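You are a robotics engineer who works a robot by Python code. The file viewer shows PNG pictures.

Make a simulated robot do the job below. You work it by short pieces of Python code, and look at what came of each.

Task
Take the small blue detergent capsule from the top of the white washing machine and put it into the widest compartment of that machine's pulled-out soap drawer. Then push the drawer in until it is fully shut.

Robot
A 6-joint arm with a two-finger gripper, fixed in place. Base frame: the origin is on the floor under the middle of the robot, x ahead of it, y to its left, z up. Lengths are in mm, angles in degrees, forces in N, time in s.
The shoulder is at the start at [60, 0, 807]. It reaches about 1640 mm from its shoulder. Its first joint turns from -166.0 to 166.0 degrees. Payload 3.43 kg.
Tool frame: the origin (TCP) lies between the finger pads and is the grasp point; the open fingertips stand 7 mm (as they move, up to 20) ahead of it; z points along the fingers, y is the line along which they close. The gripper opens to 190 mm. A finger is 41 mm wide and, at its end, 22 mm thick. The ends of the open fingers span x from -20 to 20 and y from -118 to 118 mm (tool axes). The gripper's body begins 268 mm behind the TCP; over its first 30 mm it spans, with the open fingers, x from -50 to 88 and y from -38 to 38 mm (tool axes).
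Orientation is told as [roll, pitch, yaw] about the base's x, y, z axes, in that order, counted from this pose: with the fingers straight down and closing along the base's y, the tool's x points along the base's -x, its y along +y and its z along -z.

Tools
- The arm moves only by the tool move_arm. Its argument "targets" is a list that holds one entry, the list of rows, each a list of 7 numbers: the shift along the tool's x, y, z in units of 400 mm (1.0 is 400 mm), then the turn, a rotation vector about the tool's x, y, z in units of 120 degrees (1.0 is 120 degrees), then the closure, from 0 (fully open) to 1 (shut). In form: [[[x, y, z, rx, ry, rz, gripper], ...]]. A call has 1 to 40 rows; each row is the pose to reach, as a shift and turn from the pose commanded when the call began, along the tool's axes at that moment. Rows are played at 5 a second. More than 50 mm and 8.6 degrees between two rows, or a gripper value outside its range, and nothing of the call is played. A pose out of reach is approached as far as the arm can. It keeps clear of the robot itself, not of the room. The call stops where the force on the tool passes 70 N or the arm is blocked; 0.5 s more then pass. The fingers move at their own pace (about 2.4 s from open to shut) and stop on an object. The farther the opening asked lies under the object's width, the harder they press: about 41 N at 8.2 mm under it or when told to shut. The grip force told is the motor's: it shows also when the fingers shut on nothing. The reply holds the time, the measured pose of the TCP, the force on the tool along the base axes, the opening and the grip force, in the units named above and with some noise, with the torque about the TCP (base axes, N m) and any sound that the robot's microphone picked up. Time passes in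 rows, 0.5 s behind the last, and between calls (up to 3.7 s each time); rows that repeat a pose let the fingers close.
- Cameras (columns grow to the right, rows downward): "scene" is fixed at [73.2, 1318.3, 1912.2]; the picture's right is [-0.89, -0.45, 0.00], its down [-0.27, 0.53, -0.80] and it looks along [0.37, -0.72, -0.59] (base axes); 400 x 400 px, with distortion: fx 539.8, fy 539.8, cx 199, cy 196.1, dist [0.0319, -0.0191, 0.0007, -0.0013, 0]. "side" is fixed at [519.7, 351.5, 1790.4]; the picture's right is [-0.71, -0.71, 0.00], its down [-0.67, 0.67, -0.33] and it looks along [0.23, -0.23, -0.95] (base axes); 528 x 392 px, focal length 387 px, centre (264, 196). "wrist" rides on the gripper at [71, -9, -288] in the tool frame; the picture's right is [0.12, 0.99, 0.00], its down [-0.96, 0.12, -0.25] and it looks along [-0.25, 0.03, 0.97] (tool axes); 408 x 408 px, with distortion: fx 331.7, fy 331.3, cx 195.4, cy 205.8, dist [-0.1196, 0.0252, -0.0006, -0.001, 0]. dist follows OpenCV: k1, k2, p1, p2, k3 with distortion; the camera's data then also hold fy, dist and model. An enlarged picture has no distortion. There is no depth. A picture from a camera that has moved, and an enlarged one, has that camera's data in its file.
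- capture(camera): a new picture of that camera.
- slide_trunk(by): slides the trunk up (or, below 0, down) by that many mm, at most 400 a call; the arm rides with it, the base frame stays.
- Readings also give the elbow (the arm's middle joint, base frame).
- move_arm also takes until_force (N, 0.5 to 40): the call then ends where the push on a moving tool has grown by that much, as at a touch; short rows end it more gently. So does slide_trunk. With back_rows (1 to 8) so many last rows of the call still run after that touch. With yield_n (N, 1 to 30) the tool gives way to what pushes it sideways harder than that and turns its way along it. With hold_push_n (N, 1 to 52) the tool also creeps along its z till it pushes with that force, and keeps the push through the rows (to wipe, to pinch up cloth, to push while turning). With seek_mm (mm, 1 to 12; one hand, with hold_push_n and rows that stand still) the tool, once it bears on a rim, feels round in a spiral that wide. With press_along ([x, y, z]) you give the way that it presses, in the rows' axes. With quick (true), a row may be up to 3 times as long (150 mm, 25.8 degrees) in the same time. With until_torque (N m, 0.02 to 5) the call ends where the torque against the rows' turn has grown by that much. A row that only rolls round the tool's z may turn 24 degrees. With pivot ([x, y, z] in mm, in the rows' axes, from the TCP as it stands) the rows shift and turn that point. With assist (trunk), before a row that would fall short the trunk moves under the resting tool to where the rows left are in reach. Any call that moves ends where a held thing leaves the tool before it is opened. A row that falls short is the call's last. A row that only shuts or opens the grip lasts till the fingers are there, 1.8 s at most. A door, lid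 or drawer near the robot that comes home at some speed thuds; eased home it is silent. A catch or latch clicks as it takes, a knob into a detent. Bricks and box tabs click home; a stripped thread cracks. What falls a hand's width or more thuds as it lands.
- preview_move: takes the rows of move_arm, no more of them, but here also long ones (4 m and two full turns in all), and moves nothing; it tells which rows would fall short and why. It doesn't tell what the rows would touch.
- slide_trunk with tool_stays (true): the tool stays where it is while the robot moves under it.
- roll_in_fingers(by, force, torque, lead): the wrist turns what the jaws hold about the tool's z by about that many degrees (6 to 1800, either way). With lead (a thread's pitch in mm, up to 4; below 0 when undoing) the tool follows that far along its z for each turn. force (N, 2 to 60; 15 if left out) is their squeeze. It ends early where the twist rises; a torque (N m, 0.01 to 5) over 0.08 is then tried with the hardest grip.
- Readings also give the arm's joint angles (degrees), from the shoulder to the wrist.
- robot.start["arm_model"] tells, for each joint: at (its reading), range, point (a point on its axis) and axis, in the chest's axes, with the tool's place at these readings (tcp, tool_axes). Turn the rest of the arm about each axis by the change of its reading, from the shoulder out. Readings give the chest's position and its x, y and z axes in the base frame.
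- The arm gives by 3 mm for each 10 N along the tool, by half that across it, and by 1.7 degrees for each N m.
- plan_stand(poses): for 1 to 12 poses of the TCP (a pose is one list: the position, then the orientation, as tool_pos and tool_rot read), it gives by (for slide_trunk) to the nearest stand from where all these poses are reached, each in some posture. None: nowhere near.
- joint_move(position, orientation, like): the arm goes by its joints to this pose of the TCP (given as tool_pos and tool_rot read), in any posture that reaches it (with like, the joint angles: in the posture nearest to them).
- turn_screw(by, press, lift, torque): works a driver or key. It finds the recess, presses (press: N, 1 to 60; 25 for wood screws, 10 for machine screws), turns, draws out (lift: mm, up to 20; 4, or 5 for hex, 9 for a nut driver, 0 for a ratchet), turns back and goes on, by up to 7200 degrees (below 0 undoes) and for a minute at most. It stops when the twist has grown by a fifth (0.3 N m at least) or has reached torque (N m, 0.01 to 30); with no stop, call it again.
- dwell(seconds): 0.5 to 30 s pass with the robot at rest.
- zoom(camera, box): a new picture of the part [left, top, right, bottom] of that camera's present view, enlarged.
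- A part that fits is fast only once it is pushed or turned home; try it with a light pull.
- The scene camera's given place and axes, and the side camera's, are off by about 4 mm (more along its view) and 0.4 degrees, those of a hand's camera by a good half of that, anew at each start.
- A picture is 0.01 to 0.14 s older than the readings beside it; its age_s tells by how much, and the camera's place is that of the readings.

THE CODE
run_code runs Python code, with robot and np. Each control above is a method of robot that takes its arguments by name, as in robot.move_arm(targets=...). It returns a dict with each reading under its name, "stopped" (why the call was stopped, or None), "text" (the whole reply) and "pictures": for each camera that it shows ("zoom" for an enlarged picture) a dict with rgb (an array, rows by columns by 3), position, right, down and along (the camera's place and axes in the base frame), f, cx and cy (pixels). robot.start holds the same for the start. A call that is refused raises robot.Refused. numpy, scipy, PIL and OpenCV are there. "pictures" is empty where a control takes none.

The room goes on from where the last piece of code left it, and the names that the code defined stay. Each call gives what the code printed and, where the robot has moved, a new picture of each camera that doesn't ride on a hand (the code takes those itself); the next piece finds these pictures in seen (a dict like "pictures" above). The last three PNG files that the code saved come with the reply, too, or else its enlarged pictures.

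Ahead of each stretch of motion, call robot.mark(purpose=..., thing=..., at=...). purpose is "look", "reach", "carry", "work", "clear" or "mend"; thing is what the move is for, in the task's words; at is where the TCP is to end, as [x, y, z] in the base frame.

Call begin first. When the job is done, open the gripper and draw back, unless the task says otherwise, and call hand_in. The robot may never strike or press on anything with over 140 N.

Request:
begin()

```text
The code runs in /workdir/runs/start0.
t: 0.0
tool_pos: [745.2, -215.8, 1141.4]
tool_rot: [0.0, 0.0, 0.1]
contact_force: [0.4, -0.7, -1.1]
ft_torque: [-0.01, 0.02, 0.0]
finger_gap: 189.9
finger_force: 0.1
joint angles: [17.5, 13.3, 0.0, 74.0, 0.0, 92.7, -17.5]
elbow: [259.0, -61.2, 1485.2]
trunk travel left (down, up): [-182.0, 58.0]
chest position: [-1.0, -0.8, 807.2]
chest axes: [[1.0, 0.0002, -0.0001], [-0.0002, 1.0, 0.0], [0.0001, 0.0, 1.0]]
at 0 s; pictures: scene, side
```

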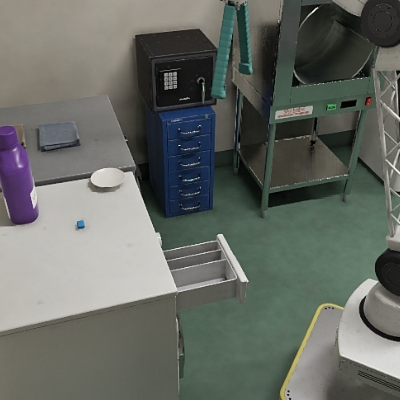

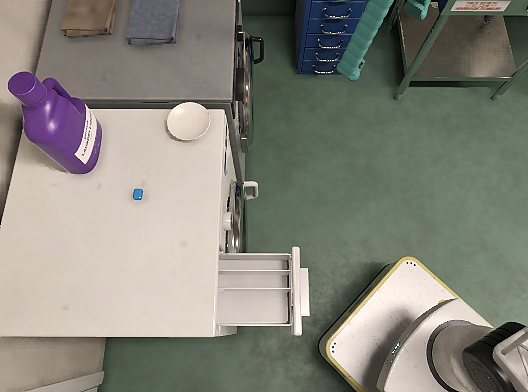

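```python
from PIL import Image
import json
print({k:v for k,v in robot.start.items() if k not in('pictures',)})
for k,p in robot.start['pictures'].items():
    print(k,{a:b for a,b in p.items() if a!='rgb'})
z1=robot.zoom(camera='side',box=[200,230,320,350])
z2=robot.zoom(camera='scene',box=[145,215,265,335])
z3=robot.zoom(camera='side',box=[105,160,175,230])
for i,z in enumerate([z1,z2,z3]):
    p=z['pictures']['zoom']; print({a:b for a,b in p.items() if a!='rgb'},p['rgb'].shape)
    Image.fromarray(p['rgb']).save(f'z{i}.png')
```

```text
{'stopped': None, 'text': 't: 0.0\ntool_pos: [745.2, -215.8, 1141.4]\ntool_rot: [0.0, 0.0, 0.1]\ncontact_force: [0.4, -0.7, -1.1]\nft_torque: [-0.01, 0.02, 0.0]\nfinger_gap: 189.9\nfinger_force: 0.1\njoint angles: [17.5, 13.3, 0.0, 74.0, 0.0, 92.7, -17.5]\nelbow: [259.0, -61.2, 1485.2]\ntrunk travel left (down, up): [-182.0, 58.0]\nchest position: [-1.0, -0.8, 807.2]\nchest axes: [[1.0, 0.0002, -0.0001], [-0.0002, 1.0, 0.0], [0.0001, 0.0, 1.0]]', 't': 0.0, 'tool_pos': [745.2, -215.8, 1141.4], 'tool_rot': [0.0, 0.0, 0.1], 'contact_force': [0.4, -0.7, -1.1], 'ft_torque': [-0.01, 0.02, 0.0], 'finger_gap': 189.9, 'finger_force': 0.1, 'joint angles': [17.5, 13.3, 0.0, 74.0, 0.0, 92.7, -17.5], 'elbow': [259.0, -61.2, 1485.2], 'trunk travel left (down, up)': [-182.0, 58.0], 'chest position': [-1.0, -0.8, 807.2], 'chest axes': [[1.0, 0.0002, -0.0001], [-0.0002, 1.0, 0.0], [0.0001, 0.0, 1.0]], 'arm_model': {'at': [17.46, 13.27, 0.0, 73.99, 0.0, 92.74, -17.47], 'range': [[-164.0, 164.0], [-84.0, 118.0], [0.0, 0.0], [2.0, 147.0], [-164.0, 164.0], [-115.0, 115.0], [-172.0, 172.0]], 'point': [[60.0, 0.0, -214.3], [59.9, 0.0, 0.1], [106.4, -14.6, 206.7], [259.0, -62.6, 677.9], [413.1, -111.0, 733.3], [745.1, -215.5, 750.0], [745.1, -215.5, 680.0]],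 'axis': [[0.0001, 0.0, -1.0], [0.3001, 0.9539, 0.0], [0.0, 0.0, 0.0], [0.3001, 0.9539, 0.0], [0.9528, -0.2997, 0.0479], [0.3001, 0.9539, -0.0001], [0.0001, -0.0001, -1.0]], 'slides': [False, False, False, False, False, False, False], 'tcp': [745.1, -215.5, 335.0], 'tool_axes': [[-1.0, -0.0001, -0.0001], [-0.0001, 1.0, -0.0001], [0.0001, -0.0001, -1.0]]}}
scene {'position': array([  73.2, 1318.3, 1912.2]), 'right': array([-0.891 , -0.4541,  0.    ]), 'down': array([-0.2699,  0.5295, -0.8042]), 'along': array([ 0.3652, -0.7165, -0.5943]), 'f': 539.8, 'cx': 199.0, 'cy': 196.1, 'fy': 539.8, 'dist': array([ 0.0319, -0.0191,  0.0007, -0.0013,  0.    ]), 'model': 'radial', 'age_s': 0.029}
wrist {'position': array([ 674.6, -221.6, 1430.2]), 'right': array([-1.193e-01,  9.928e-01,  5.000e-04]), 'down': array([0.9624, 0.1156, 0.246 ]), 'along': array([ 0.2442,  0.0298, -0.9693]), 'f': 331.7, 'cx': 195.4, 'cy': 205.8, 'fy': 331.3, 'dist': array([-0.1196,  0.0252, -0.0006, -0.001 ,  0.    ]), 'model': 'radial', 'age_s': 0.043}
side {'position': array([ 519.7,  351.5, 1790.4]), 'right': array([-0.7059, -0.7083,  0.    ]), 'down': array([-0.6698,  0.6675, -0.3254]), 'along': array([ 0.2305, -0.2297, -0.9456]), 'f': 387.4, 'cx': 264.0, 'cy': 196.0, 'age_s': 0.031}
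{'position': array([ 519.7,  351.5, 1790.4]), 'right': array([-0.7059, -0.7083,  0.    ]), 'down': array([-0.6698,  0.6675, -0.3254]), 'along': array([ 0.2305, -0.2297, -0.9456]), 'f': 1265.5, 'cx': 277.1, 'cy': -111.1, 'age_s': 0.031} (392, 528, 3)
{'position': array([  73.2, 1318.3, 1912.2]), 'right': array([-0.891 , -0.4541,  0.    ]), 'down': array([-0.2699,  0.5295, -0.8042]), 'along': array([ 0.3652, -0.7165, -0.5943]), 'f': 1799.9, 'cx': 179.8, 'cy': -62.6, 'age_s': 0.029} (400, 400, 3)
{'position': array([ 519.7,  351.5, 1790.4]), 'right': array([-0.7059, -0.7083,  0.    ]), 'down': array([-0.6698,  0.6675, -0.3254]), 'along': array([ 0.2305, -0.2297, -0.9456]), 'f': 2169.5, 'cx': 958.4, 'cy': 201.6, 'age_s': 0.031} (392, 528, 3)
at 0 s; pictures: z0.png, z1.png, z2.png
```

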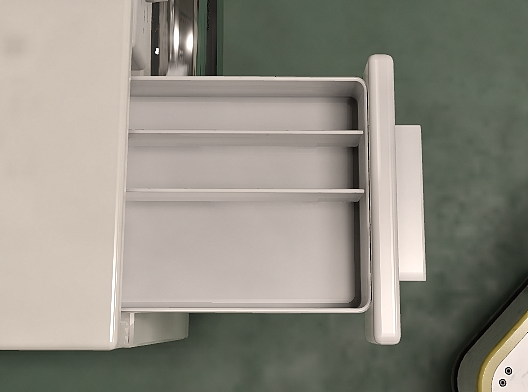

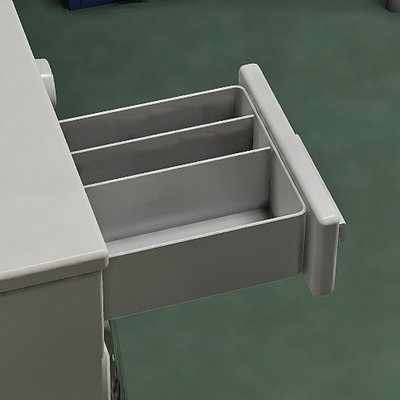

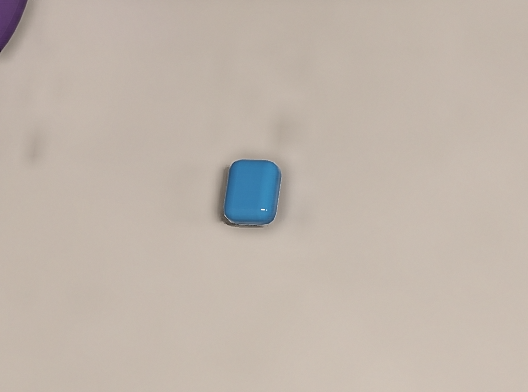

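```python
import cv2
Z1,Z2,Z3=[z['pictures']['zoom'] for z in (z1,z2,z3)]
Z4=robot.zoom(camera='scene',box=[50,195,110,255])['pictures']['zoom']
Image.fromarray(Z4['rgb']).resize((800,800),Image.LANCZOS).save('a.png')
W0=robot.capture(camera='wrist')['pictures']['wrist']
Image.fromarray(W0['rgb']).resize((816,816),Image.LANCZOS).save('b.png')
Image.fromarray(Z2['rgb']).resize((1200,1200),Image.LANCZOS).save('c.png')
def ray(p,u,v):
    if 'dist' in p and p.get('dist') is not None:
        K=np.array([[p['f'],0,p['cx']],[0,p.get('fy',p['f']),p['cy']],[0,0,1]])
        x,y=cv2.undistortPoints(np.array([[[u,v]]],float),K,np.array(p['dist'],float))[0,0]
    else:
        x=(u-p['cx'])/p['f'];y=(v-p['cy'])/p['f']
    d=x*np.array(p['right'])+y*np.array(p['down'])+np.array(p['along'])
    return np.array(p['position'],float),d/np.linalg.norm(d)
def tri(*obs):
    A=np.zeros((3,3));b=np.zeros(3);rs=[ray(*o) for o in obs]
    for o,d in rs:
        M=np.eye(3)-np.outer(d,d);A+=M;b+=M@o
    X=np.linalg.solve(A,b)
    return X.round(1),[round(float(np.linalg.norm(np.cross(X-o,d))),1) for o,d in rs]
def atz(p,u,v,z):
    o,d=ray(p,u,v);return (o+d*(z-o[2])/d[2]).round(1)
def proj(p,X):
    q=np.array(X,float)-p['position'];c=np.array([q@p['right'],q@p['down'],q@p['along']])
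    K=np.array([[p['f'],0,p['cx']],[0,p.get('fy',p['f']),p['cy']],[0,0,1]])
    d=p.get('dist'); d=np.zeros(5) if d is None else np.array(d,float)
    return cv2.projectPoints(c[None],np.zeros(3),np.zeros(3),K,d)[0][0,0]
```

```text
at 0 s; pictures: a.png, b.png, c.png
```

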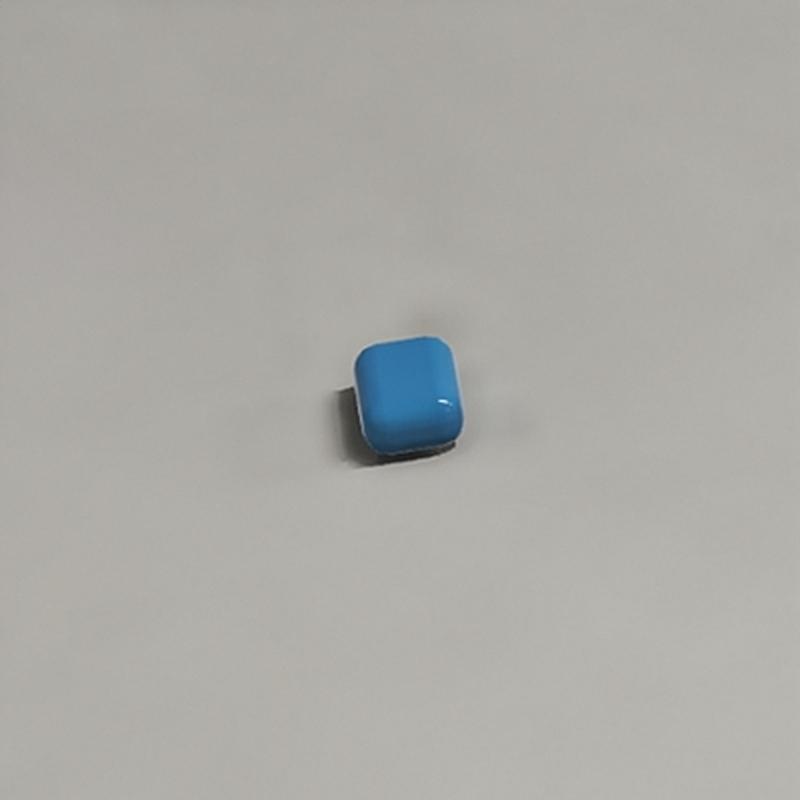

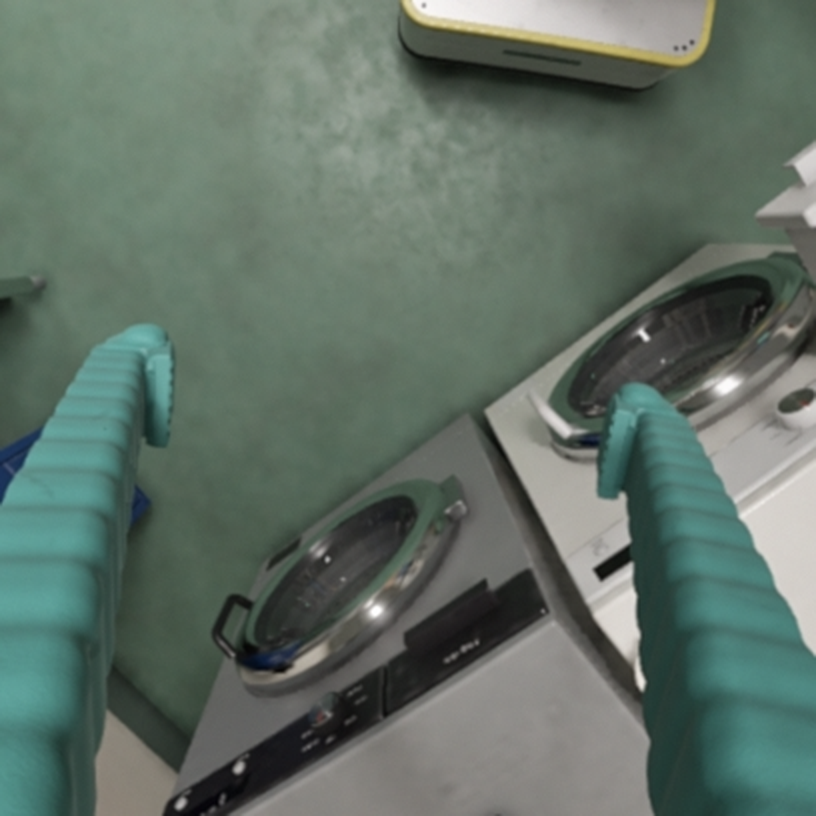

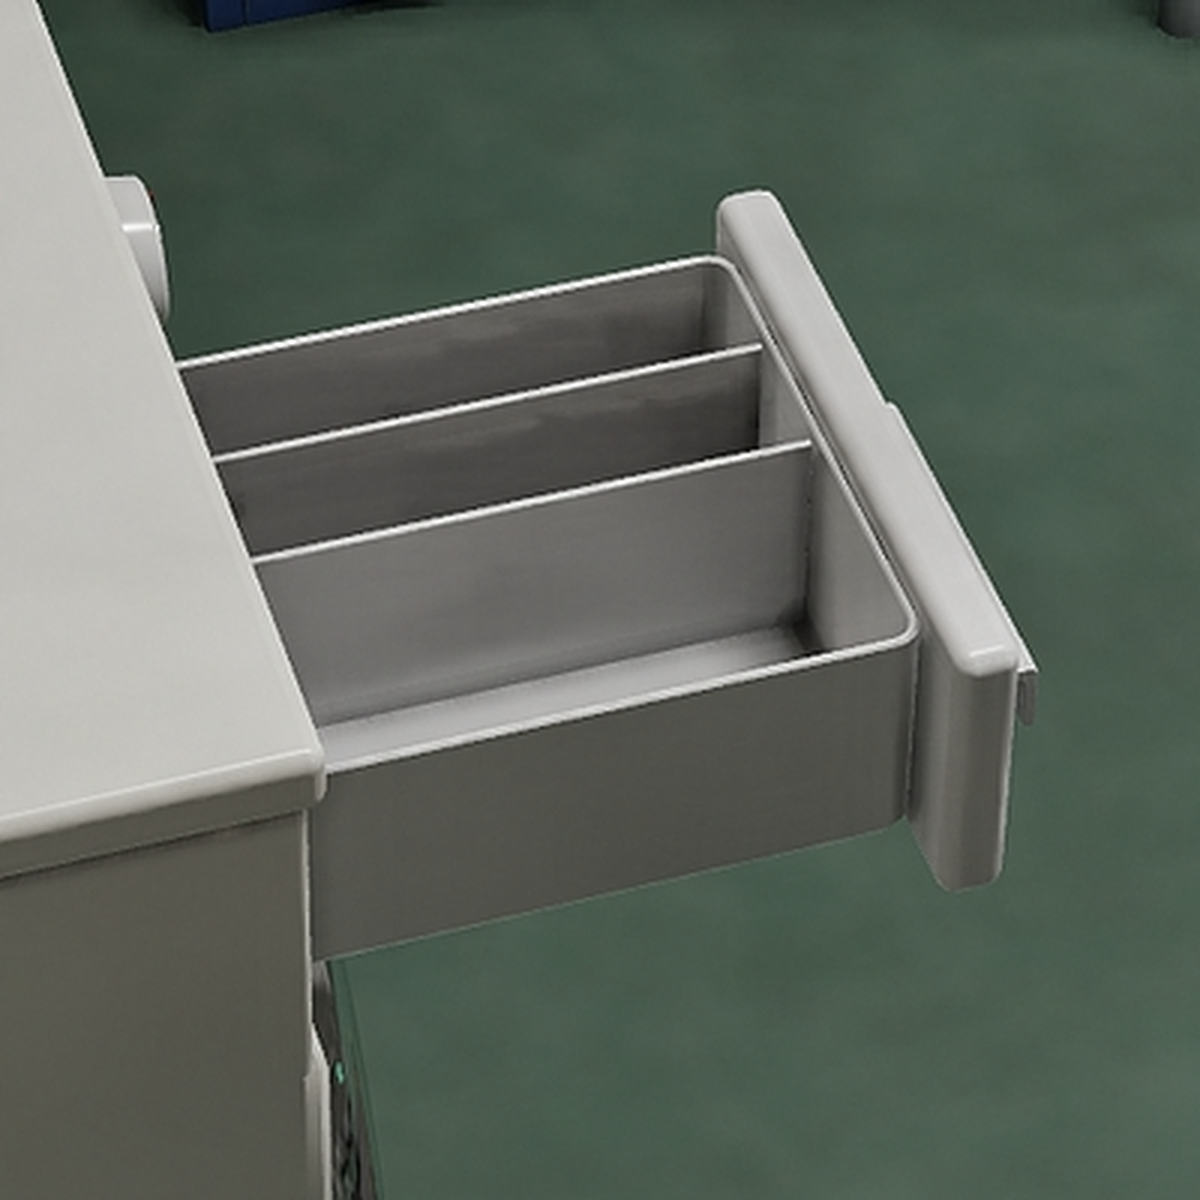

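```python
Image.fromarray(Z1['rgb']).resize((1584,1176),Image.LANCZOS).save('a.png')
Image.fromarray(Z3['rgb'][130:260,190:320]).resize((780,780),Image.LANCZOS).save('b.png')
def s(v,k): return (v+.5)/k-.5
print('cap',tri((Z3,252.5,191),(Z4,s(408,2),s(390,2))))
print('div2 front',tri((Z1,363,191),(Z2,s(810,3),s(441,3))))
print('div1 front',tri((Z1,363,132),(Z2,s(760,3),s(346,3))))
print('top corner',tri((Z1,113,347),(Z2,s(314,3),s(755,3))))
print('panel near',tri((Z1,389,340),(Z2,s(985,3),s(655,3))))
print('panel far',tri((Z1,383,58),(Z2,s(745,3),s(197,3))))
print('handle near',tri((Z1,425,280),(Z2,s(1037,3),s(669,3))))
print('handle far',tri((Z1,421,125),(Z2,s(895,3),s(404,3))))
```

```text
cap (array([972.2, 348.7, 866.4]), [1.0, 1.0])
div2 front (array([538.4, 237. , 813.2]), [3.2, 3.2])
div1 front (array([569.3, 205.2, 812.7]), [2.9, 2.9])
top corner (array([589. , 442.8, 849. ]), [1.3, 1.3])
panel near (array([453.5, 301.1, 820.8]), [1.8, 1.8])
panel far (array([597.7, 155. , 822.5]), [2.4, 2.4])
handle near (array([458.9, 245.8, 762.6]), [3.1, 3.1])
handle far (array([542.7, 160.6, 763.3]), [3.1, 3.1])
at 0 s; pictures: a.png, b.png
```

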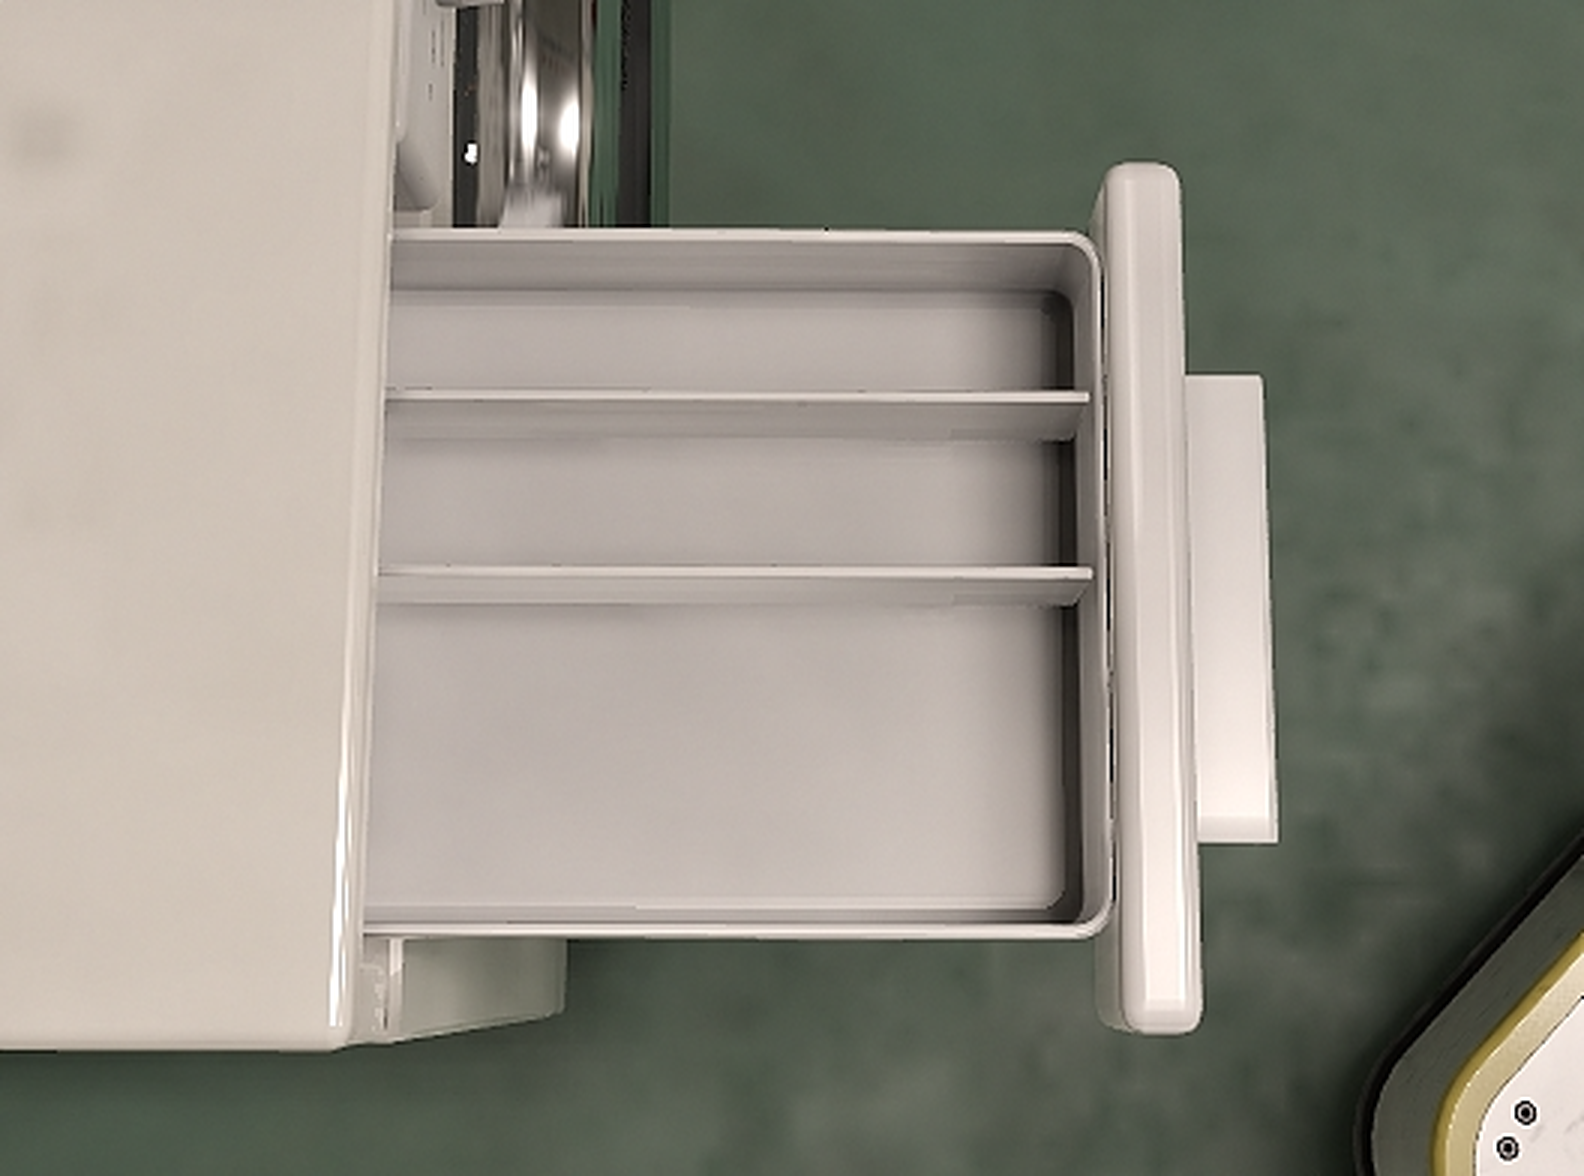

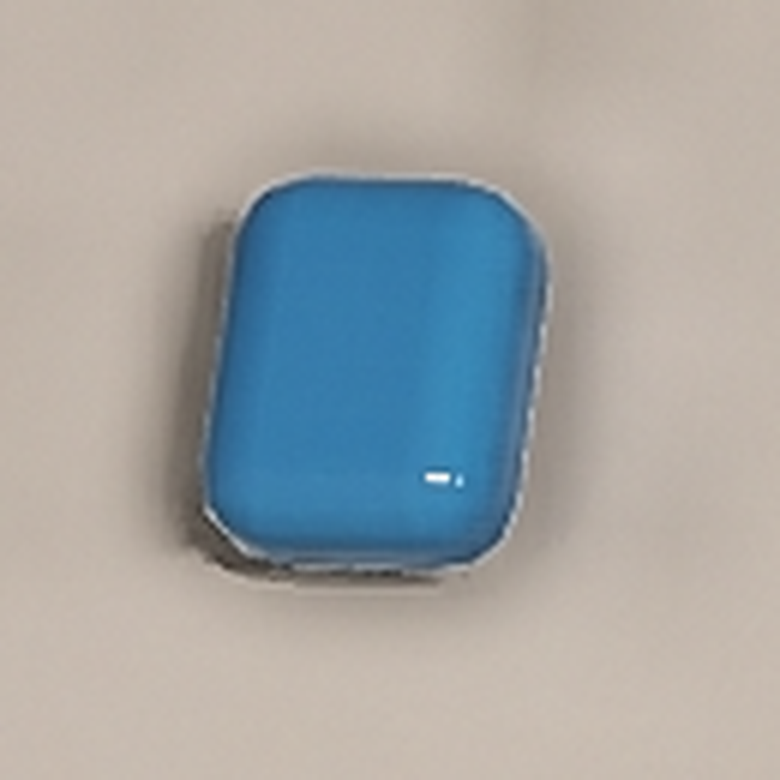

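```python
def c3(u,v,z): return atz(Z3,190+s(u,6),130+s(v,6),z)
for z in (858,):
    L1,L2,R1,R2,T,B=[c3(*q,z) for q in [(233,250),(201,480),(552,280),(522,500),(385,174),(370,572)]]
    print(L1,L2,R1,R2,T,B)
    for a,b in((L1,L2),(R1,R2)):
        d=b-a;print(np.degrees(np.arctan2(d[1],d[0])))
    d=(L2-L1+R2-R1);d/=np.linalg.norm(d);nn=np.array([d[1],-d[0],0])
    print('w',((L1+L2-R1-R2)/2)@nn,'len',(B-T)@d)
def d1(u,v,z): return atz(Z1,s(u,3),s(v,3),z)
n=np.array([1,1,0])/2**.5;l=np.array([-1,1,0])/2**.5
for nm,q,z in [('far wall a',(395,234),813),('far wall b',(1070,237),813),('div2 a',(380,571),813),('div2 b',(1090,573),813),('near a',(366,929),813),('near b',(1075,931),813),('front',(1105,750),813),('panel in',(1120,750),822),('panel out',(1195,750),822),('mach edge',(372,750),848),('mach edge2',(398,20),848),('handle1',(1262,378),763),('handle2',(1277,840),763),('panel e1',(1145,163),820),('panel e2',(1165,1033),820)]:
    X=d1(*q,z);print(nm,X,round(X@n,1),round(X@l,1))
# floor of compartment
print(tri((Z1,s(1077,3),s(604,3)),(Z2,s(805,3),s(620,3))))
for nm,X in [('div bottom',[538.4,237,z]) for z in (813,760,755,750,745)]: print(X,(proj(Z2,X)+.5)*3)
for z in (821,760,750,740,735): print(z,(proj(Z2,[453.5,301.1,z])+.5)*3)
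S=robot.start['pictures']
print('bottle top',tri((S['side'],22,83),(S['scene'],5,130)))
print('dish',tri((S['side'],188,121),(S['scene'],107,177)))
Z5=robot.zoom(camera='scene',box=[180,0,290,110])['pictures']['zoom']
Image.fromarray(Z5['rgb']).resize((800,800),Image.LANCZOS).save('a.png')
Z6=robot.zoom(camera='wrist',box=[308,50,408,150])['pictures']['zoom']
Image.fromarray(Z6['rgb']).resize((816,816),Image.LANCZOS).save('b.png')
Z7=robot.zoom(camera='side',box=[320,0,440,90])['pictures']['zoom']
Image.fromarray(Z7['rgb']).resize((1056,784),Image.LANCZOS).save('c.png')
```

```text
[992.7 350.8 858. ] [979.9 364.1 858. ] [973.7 335.1 858. ] [961.5 347.9 858. ] [989.4 338.7 858. ] [965.1 359.7 858. ]
133.9025139466196
133.6251652194308
w 24.537424529329 len 31.97429894013735
far wall a [728.  303.8 813. ] 729.6 -300.0
far wall b [604.1 180.5 813. ] 554.8 -299.5
div2 a [668.  364.4 813. ] 730.0 -214.7
div2 b [541.5 238.2 813. ] 551.3 -214.5
near a [607.5 424.8 813. ] 729.9 -129.2
near b [484.9 302.5 813. ] 556.8 -129.0
front [509.2 266.5 813. ] 548.5 -171.6
panel in [506.7 264.7 822. ] 545.5 -171.1
panel out [493.7 251.6 822. ] 527.0 -171.2
mach edge [633.3 393.7 848. ] 726.2 -169.4
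mach edge2 [760.3 267.7 848. ] 726.9 -348.3
handle1 [545.5 162.7 763. ] 500.8 -270.7
handle2 [461.7 246.9 763. ] 501.1 -151.9
panel e1 [603.2 154.1 820. ] 535.5 -317.6
panel e2 [453.7 304.3 820. ] 536.0 -105.6
(array([537.4, 236.8, 739.5]), [2.9, 2.9])
[538.4, 237, 813] [799.49785176 441.80467843]
[538.4, 237, 760] [794.49888618 570.91105308]
[538.4, 237, 755] [794.03724407 582.83370749]
[538.4, 237, 750] [793.57727962 594.71303365]
[538.4, 237, 745] [793.1189837  606.54926732]
821 [979.16691514 655.21267577]
760 [968.93272871 806.18707665]
750 [967.30041952 830.26685119]
740 [965.68051271 854.16366628]
735 [964.8751661  866.04411443]
bottle top (array([1176. ,  365.4, 1147.5]), [0.9, 0.9])
dish (array([1028.6,  126. ,  886.9]), [1.4, 1.4])
at 0 s; pictures: a.png, b.png, c.png
```

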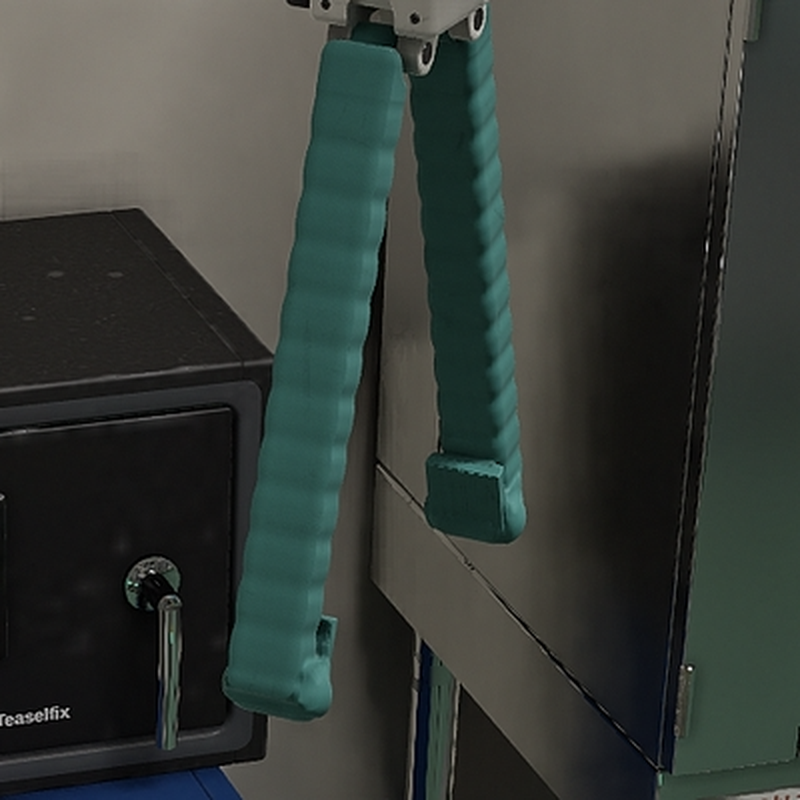

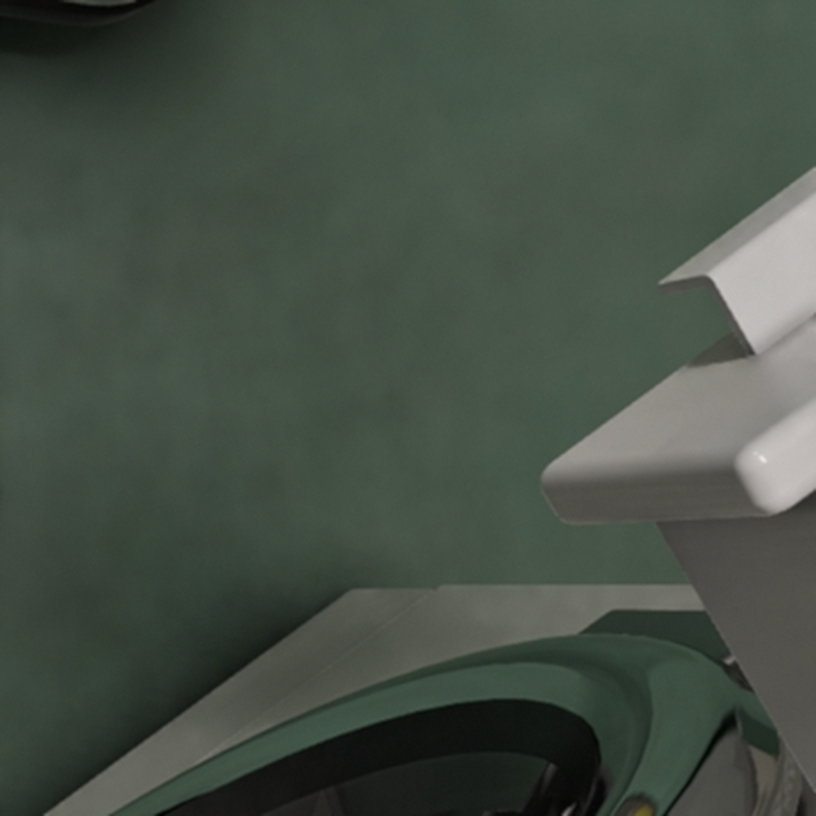

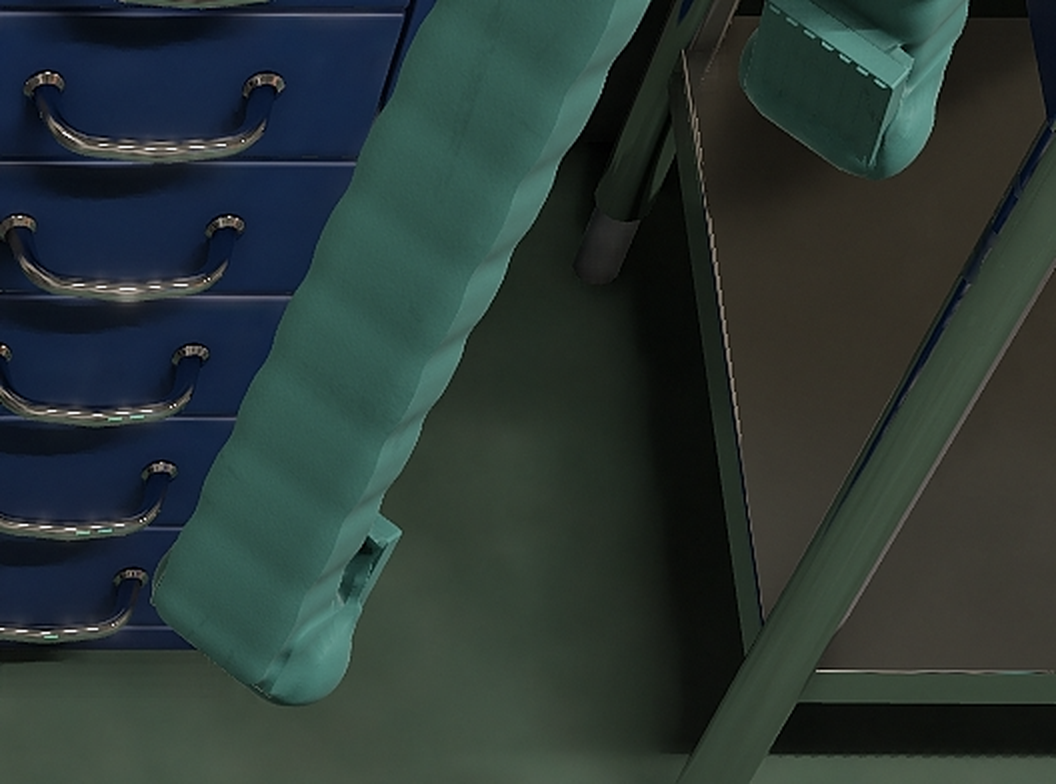

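```python
from scipy.spatial.transform import Rotation as Rot, Slerp
R0=np.diag([-1.,1,-1])
def Rof(rpy): return Rot.from_euler('xyz',rpy,degrees=True).as_matrix()@R0
cmd={'p':np.array(robot.start['tool_pos']),'R':Rof([0,0,0]),'g':0.0}
def clos(mm): return 1-mm/190
def mkrows(poses):
    rows=[]
    for p,R,g in poses:
        d=cmd['R'].T@(np.array(p)-cmd['p'])/400
        rv=Rot.from_matrix(cmd['R'].T@R).as_rotvec(degrees=True)/120
        rows.append([*map(float,d),*map(float,rv),float(np.clip(g,0,1))])
    return rows
def line(p,R,g,N):
    sl=Slerp([0,1],Rot.from_matrix([cmd['R'],R]));out=[]
    for i in range(1,N+1):
        t=i/N;e=t*t*(3-2*t)
        out.append((cmd['p']+(np.array(p)-cmd['p'])*e,sl(e).as_matrix(),cmd['g']+(g-cmd['g'])*min(1,t*1.25)))
    return out
def play(poses,**kw):
    r=robot.move_arm(targets=[mkrows(poses)],**kw)
    print(r['text'])
    if r['stopped'] is None:
        cmd.update(p=np.array(poses[-1][0],float),R=poses[-1][1],g=poses[-1][2])
    else:
        cmd.update(p=np.array(r['tool_pos']),R=Rof(r['tool_rot']),g=poses[-1][2])
    return r
Rg=Rof([0,0,-46])
P=line([972,349,935],Rg,clos(60),22)
pv=robot.preview_move(targets=[mkrows(P)]);print(pv['text'])
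def nl(a,b,z): return n*a+l*b+np.array([0,0,z])
print(robot.plan_stand(poses=[[972,349,871,0,0,-46],[*nl(635,-172,765),0,0,-45],[*nl(475,-212,800),12,0,-45],[*nl(695,-212,800),12,0,-45]])['text'])
```

```text
every row is in reach
by: 0.0
at 0 s; pictures: scene, side
```

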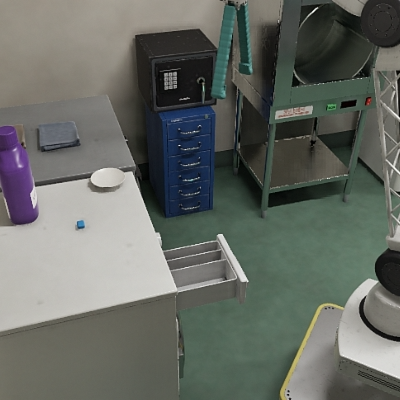

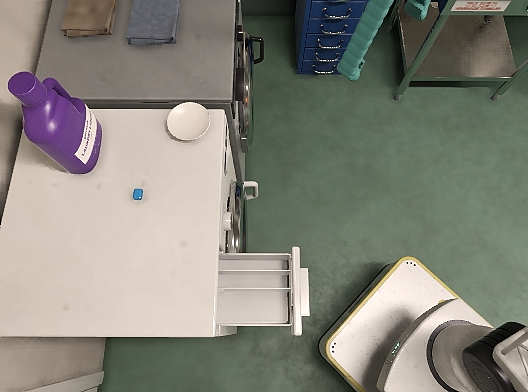

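```python
robot.mark(purpose='reach',thing='small blue detergent capsule',at=[972,349,872])
r=play(P)
W1=robot.capture(camera='wrist')['pictures']['wrist']
Image.fromarray(W1['rgb']).resize((816,816),Image.LANCZOS).save('a.png')
u,v=proj(W1,[972,349,862]);print(u,v)
W1z=robot.zoom(camera='wrist',box=[int(u-60),int(v-70),int(u+60),int(v+50)])['pictures']['zoom']
Image.fromarray(W1z['rgb']).resize((816,816),Image.LANCZOS).save('b.png')
S1z=robot.zoom(camera='scene',box=[35,160,115,240])['pictures']['zoom']
Image.fromarray(S1z['rgb']).resize((800,800),Image.LANCZOS).save('c.png')
```

```text
t: 4.8
tool_pos: [971.7, 349.0, 935.5]
tool_rot: [-0.1, 0.1, -45.8]
contact_force: [-0.3, 0.5, -1.0]
ft_torque: [-0.02, 0.06, 0.0]
finger_gap: 59.6
finger_force: 0.1
joint angles: [-21.0, 36.9, 0.0, 57.8, 0.0, 85.5, 66.8]
elbow: [492.2, 165.1, 1345.5]
joints allow a turn about the tool's z of: [100.0, -240.0]
trunk travel left (down, up): [-182.0, 58.0]
chest position: [-0.9, -0.6, 807.2]
chest axes: [[1.0, 0.0, -0.0001], [0.0, 1.0, -0.0002], [0.0001, 0.0002, 1.0]]
193.73165164914684 188.42156991523322
at 5 s; pictures: scene, side, a.png, b.png, c.png
```

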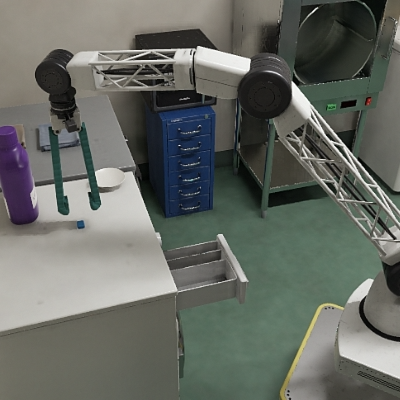

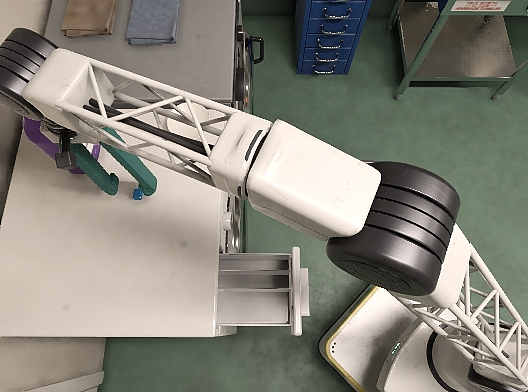

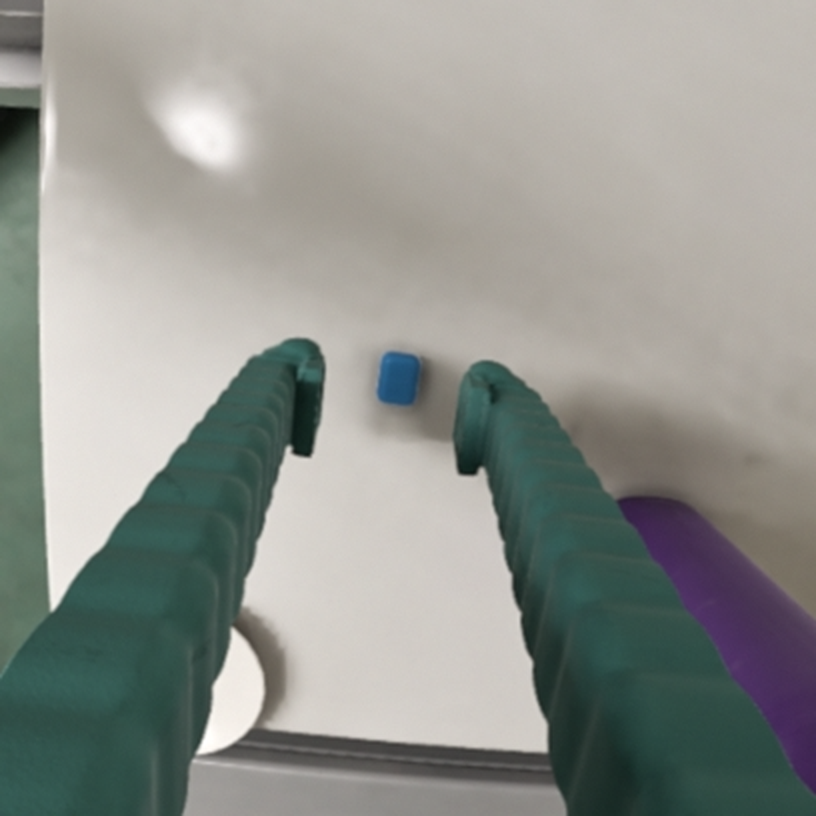

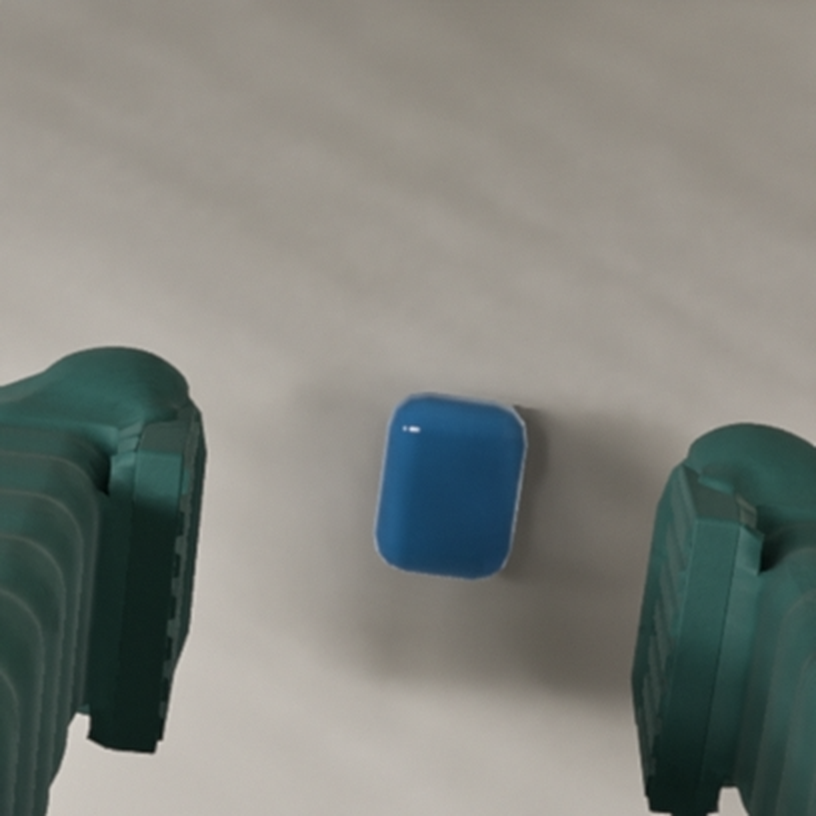

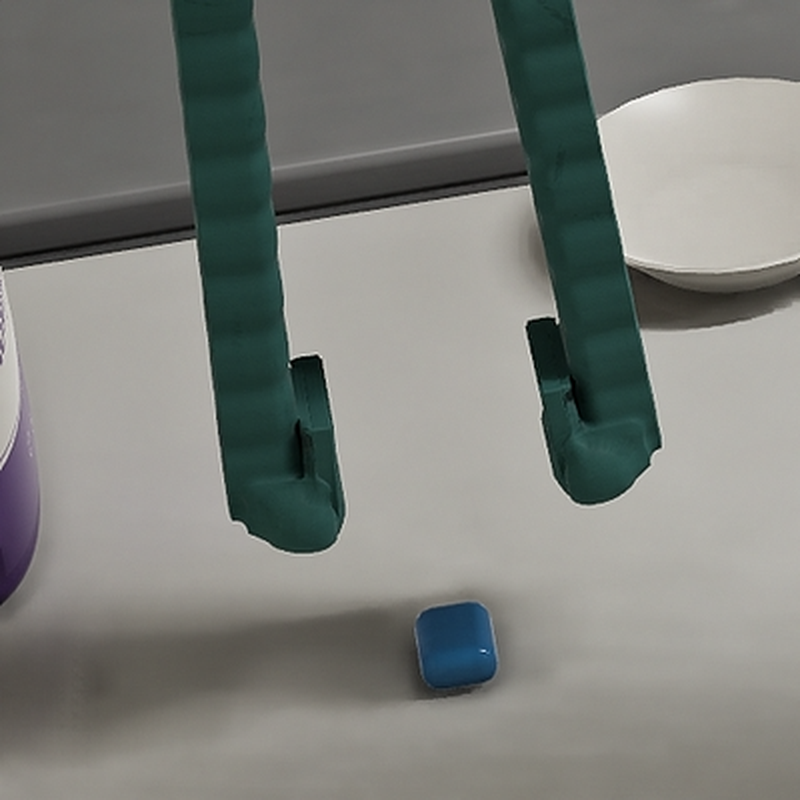

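```python
def blue(p):
    im=p['rgb'].astype(int);m=((im[...,2]-im[...,0]>45)&(im[...,2]-im[...,1]>18)&(im[...,1]>im[...,0]+15)).astype(np.uint8)
    k,lab,st,ce=cv2.connectedComponentsWithStats(m);i=1+np.argmax(st[1:,4]);return ce[i],st[i],(lab==i)
D1z=robot.zoom(camera='side',box=[90,155,178,221])['pictures']['zoom']
Image.fromarray(D1z['rgb']).resize((1056,784),Image.LANCZOS).save('a.png')
cw,cs,cd=blue(W1z)[0],blue(Z4)[0],blue(Z3)[0]
print(cw,cs,cd)
print('w+scene',tri((W1z,*cw),(Z4,*cs)),'w+side',tri((W1z,*cw),(Z3,*cd)),'s+s',tri((Z4,*cs),(Z3,*cd)),'all',tri((W1z,*cw),(Z4,*cs),(Z3,*cd)))
m=blue(W1z)[2];cn=cv2.findContours(m.astype(np.uint8),cv2.RETR_EXTERNAL,cv2.CHAIN_APPROX_NONE)[0][0][:,0]
pts=np.array([atz(W1z,a,b,859)[:2] for a,b in cn],np.float32);print(cv2.minAreaRect(pts))
# overlay of pad corners
from PIL import ImageDraw
Rt=Rof(r['tool_rot']);pt=np.array(r['tool_pos'])
for nm,p,k in(('a.png',D1z,2),('b.png',W1z,2),('c.png',S1z,2)):
    im=Image.fromarray(p['rgb']).resize((p['rgb'].shape[1]*k,p['rgb'].shape[0]*k),Image.LANCZOS);im=im.point(lambda x:255*(x/255)**.7);d=ImageDraw.Draw(im)
    for y in(-29.8,29.8):
        q=[tuple((proj(p,pt+Rt@np.array([x,y,z]))+.5)*k) for x,z in((-18,-18),(18,-18),(18,18),(-18,18),(-18,-18))]
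        d.line(q,fill=(255,0,0))
    im.save(nm)
```

```text
[223.94465966 242.88230954] [204.26425081 195.74592834] [252.06475058 191.09283119]
w+scene (array([973.1, 351.3, 866.5]), [3.4, 3.4]) w+side (array([978. , 350.7, 855.8]), [1.6, 1.6]) s+s (array([972.3, 348.8, 866. ]), [1.3, 1.3]) all (array([973.7, 350.3, 865.4]), [3.8, 3.1, 1.1])
((977.0354614257812, 352.51544189453125), (22.287261962890625, 29.25295639038086), 43.228607177734375)
at 5 s; pictures: a.png, b.png, c.png
```

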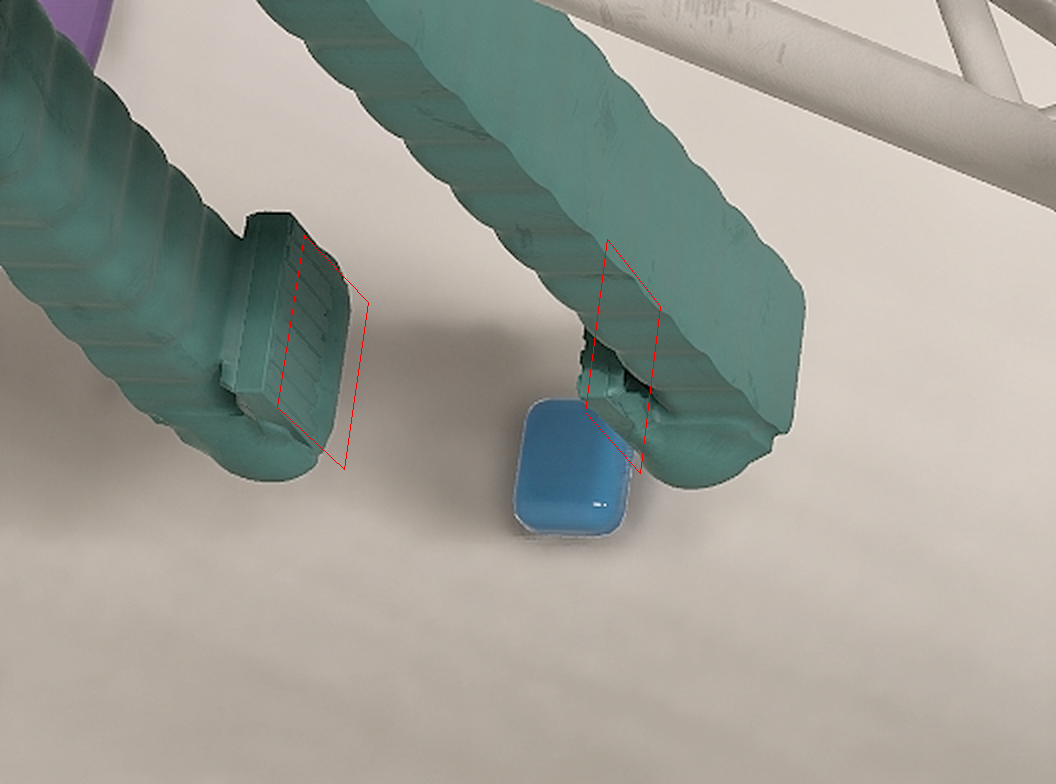

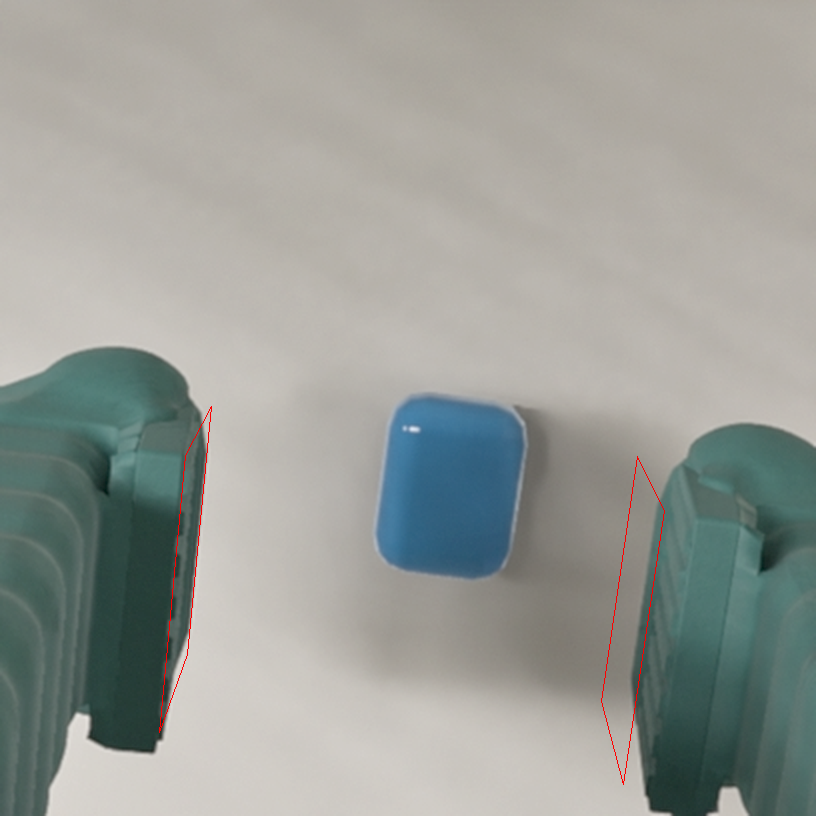

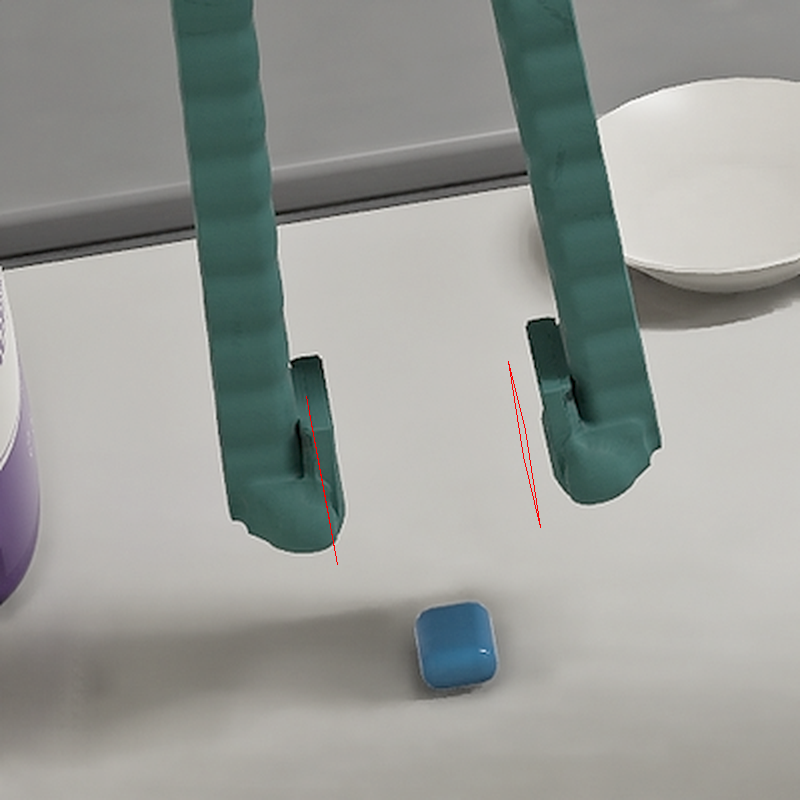

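```python
off={'side':np.array([-10,-18])/2/D1z['f'],'scene':np.array([16,-34])/2/S1z['f'],'wrist':np.array([13,10])/2/W1z['f']}
def cor(p,cam):
    q=dict(p);q['cx']=p['cx']+off[cam][0]*p['f'];q['cy']=p['cy']+off[cam][1]*p['f'];return q
w,sc,sd=cor(W1z,'wrist'),cor(Z4,'scene'),cor(Z3,'side')
print('w+scene',tri((w,*cw),(sc,*cs)),'w+side',tri((w,*cw),(sd,*cd)),'s+s',tri((sc,*cs),(sd,*cd)),'all',tri((w,*cw),(sc,*cs),(sd,*cd)))
A,B=cor(Z1,'side'),cor(Z2,'scene')
for nm,a,b in [('div2',(363,191),(810,441)),('div2 floor',(358.7,201),(805,620)),('top corner',(113,347),(314,755)),('panel near',(389,340),(985,655)),('panel far',(383,58),(745,197)),('h near',(424,272),(1037,669)),('h near low',(425,280),(1033,723)),('h far',(421,125),(895,404))]:
    X,e=tri((A,*a),(B,s(b[0],3),s(b[1],3)));print(nm,X,e,round(X@n,1),round(X@l,1))
C=cor(Z6,'wrist')
for nm,a,b in [('h far',(420,125),(711,276)),('panel far',(383,58),(758,480))]:
    X,e=tri((A,*a),(C,s(b[0],2),s(b[1],2)));print(nm,X,e,round(X@n,1),round(X@l,1))
```

```text
w+scene (array([975.7, 351.8, 853. ]), [0.8, 0.8]) w+side (array([975.4, 350.7, 852.3]), [0.5, 0.5]) s+s (array([977. , 350.5, 851.1]), [0.8, 0.8]) all (array([976. , 351. , 852.1]), [0.7, 1.1, 0.8])
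div2 [538.2 238.4 800.7] [0.7, 0.7] 549.1 -212.0
div2 floor [537.  238.4 726.5] [1.3, 1.3] 548.3 -211.1
top corner [588.8 446.  838.5] [1.9, 1.9] 731.7 -101.0
panel near [452.6 303.2 809.9] [2.2, 2.2] 534.4 -105.6
panel far [598.3 155.2 808.4] [1.6, 1.6] 532.8 -313.3
h near [461.2 242.6 744.6] [0.2, 0.2] 497.7 -154.6
h near low [457.5 245.7 726.5] [2.2, 2.2] 497.2 -149.8
h far [542.6 161.3 749.6] [1.2, 1.2] 497.7 -269.6
h far [540.5 164.4 768.5] [1.2, 1.2] 498.4 -265.9
panel far [595.4 157.3 822.7] [0.3, 0.3] 532.2 -309.8
at 5 s; pictures: none, as the robot has not moved
```

```python
robot.mark(purpose='reach',thing='small blue detergent capsule',at=[975.5,351,872])
r=play(line([975.5,351,872],Rof([0,0,-46.3]),clos(45),10),until_force=4)
def looks(sb=[50,190,116,256]):
    W=robot.zoom(camera='wrist',box=[135,135,255,255])['pictures']['zoom']
    Image.fromarray(W['rgb']).resize((816,816),Image.LANCZOS).point(lambda x:255*(x/255)**.7).save('a.png')
    Sx=robot.zoom(camera='scene',box=sb)['pictures']['zoom']
    Image.fromarray(Sx['rgb']).resize((800,800),Image.LANCZOS).point(lambda x:255*(x/255)**.7).save('b.png')
    return W,Sx
W2,S2=looks([47,185,113,251])
D2=robot.zoom(camera='side',box=[90,155,178,221])['pictures']['zoom']
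Image.fromarray(D2['rgb']).resize((1056,784),Image.LANCZOS).save('c.png')
```

```text
t: 8.1
tool_pos: [976.1, 351.0, 872.4]
tool_rot: [-0.1, 0.1, -46.3]
contact_force: [-0.7, -0.5, 0.4]
ft_torque: [0.03, -0.01, -0.01]
finger_gap: 43.9
finger_force: 0.1
joint angles: [-21.0, 37.6, 0.0, 63.4, 0.0, 79.1, 67.3]
elbow: [496.6, 166.9, 1337.6]
joints allow a turn about the tool's z of: [100.0, -240.0]
trunk travel left (down, up): [-182.0, 58.0]
chest position: [-0.9, -0.6, 807.2]
chest axes: [[1.0, 0.0, -0.0001], [0.0, 1.0, -0.0002], [0.0001, 0.0002, 1.0]]
at 8 s; pictures: scene, side, a.png, b.png, c.png
```

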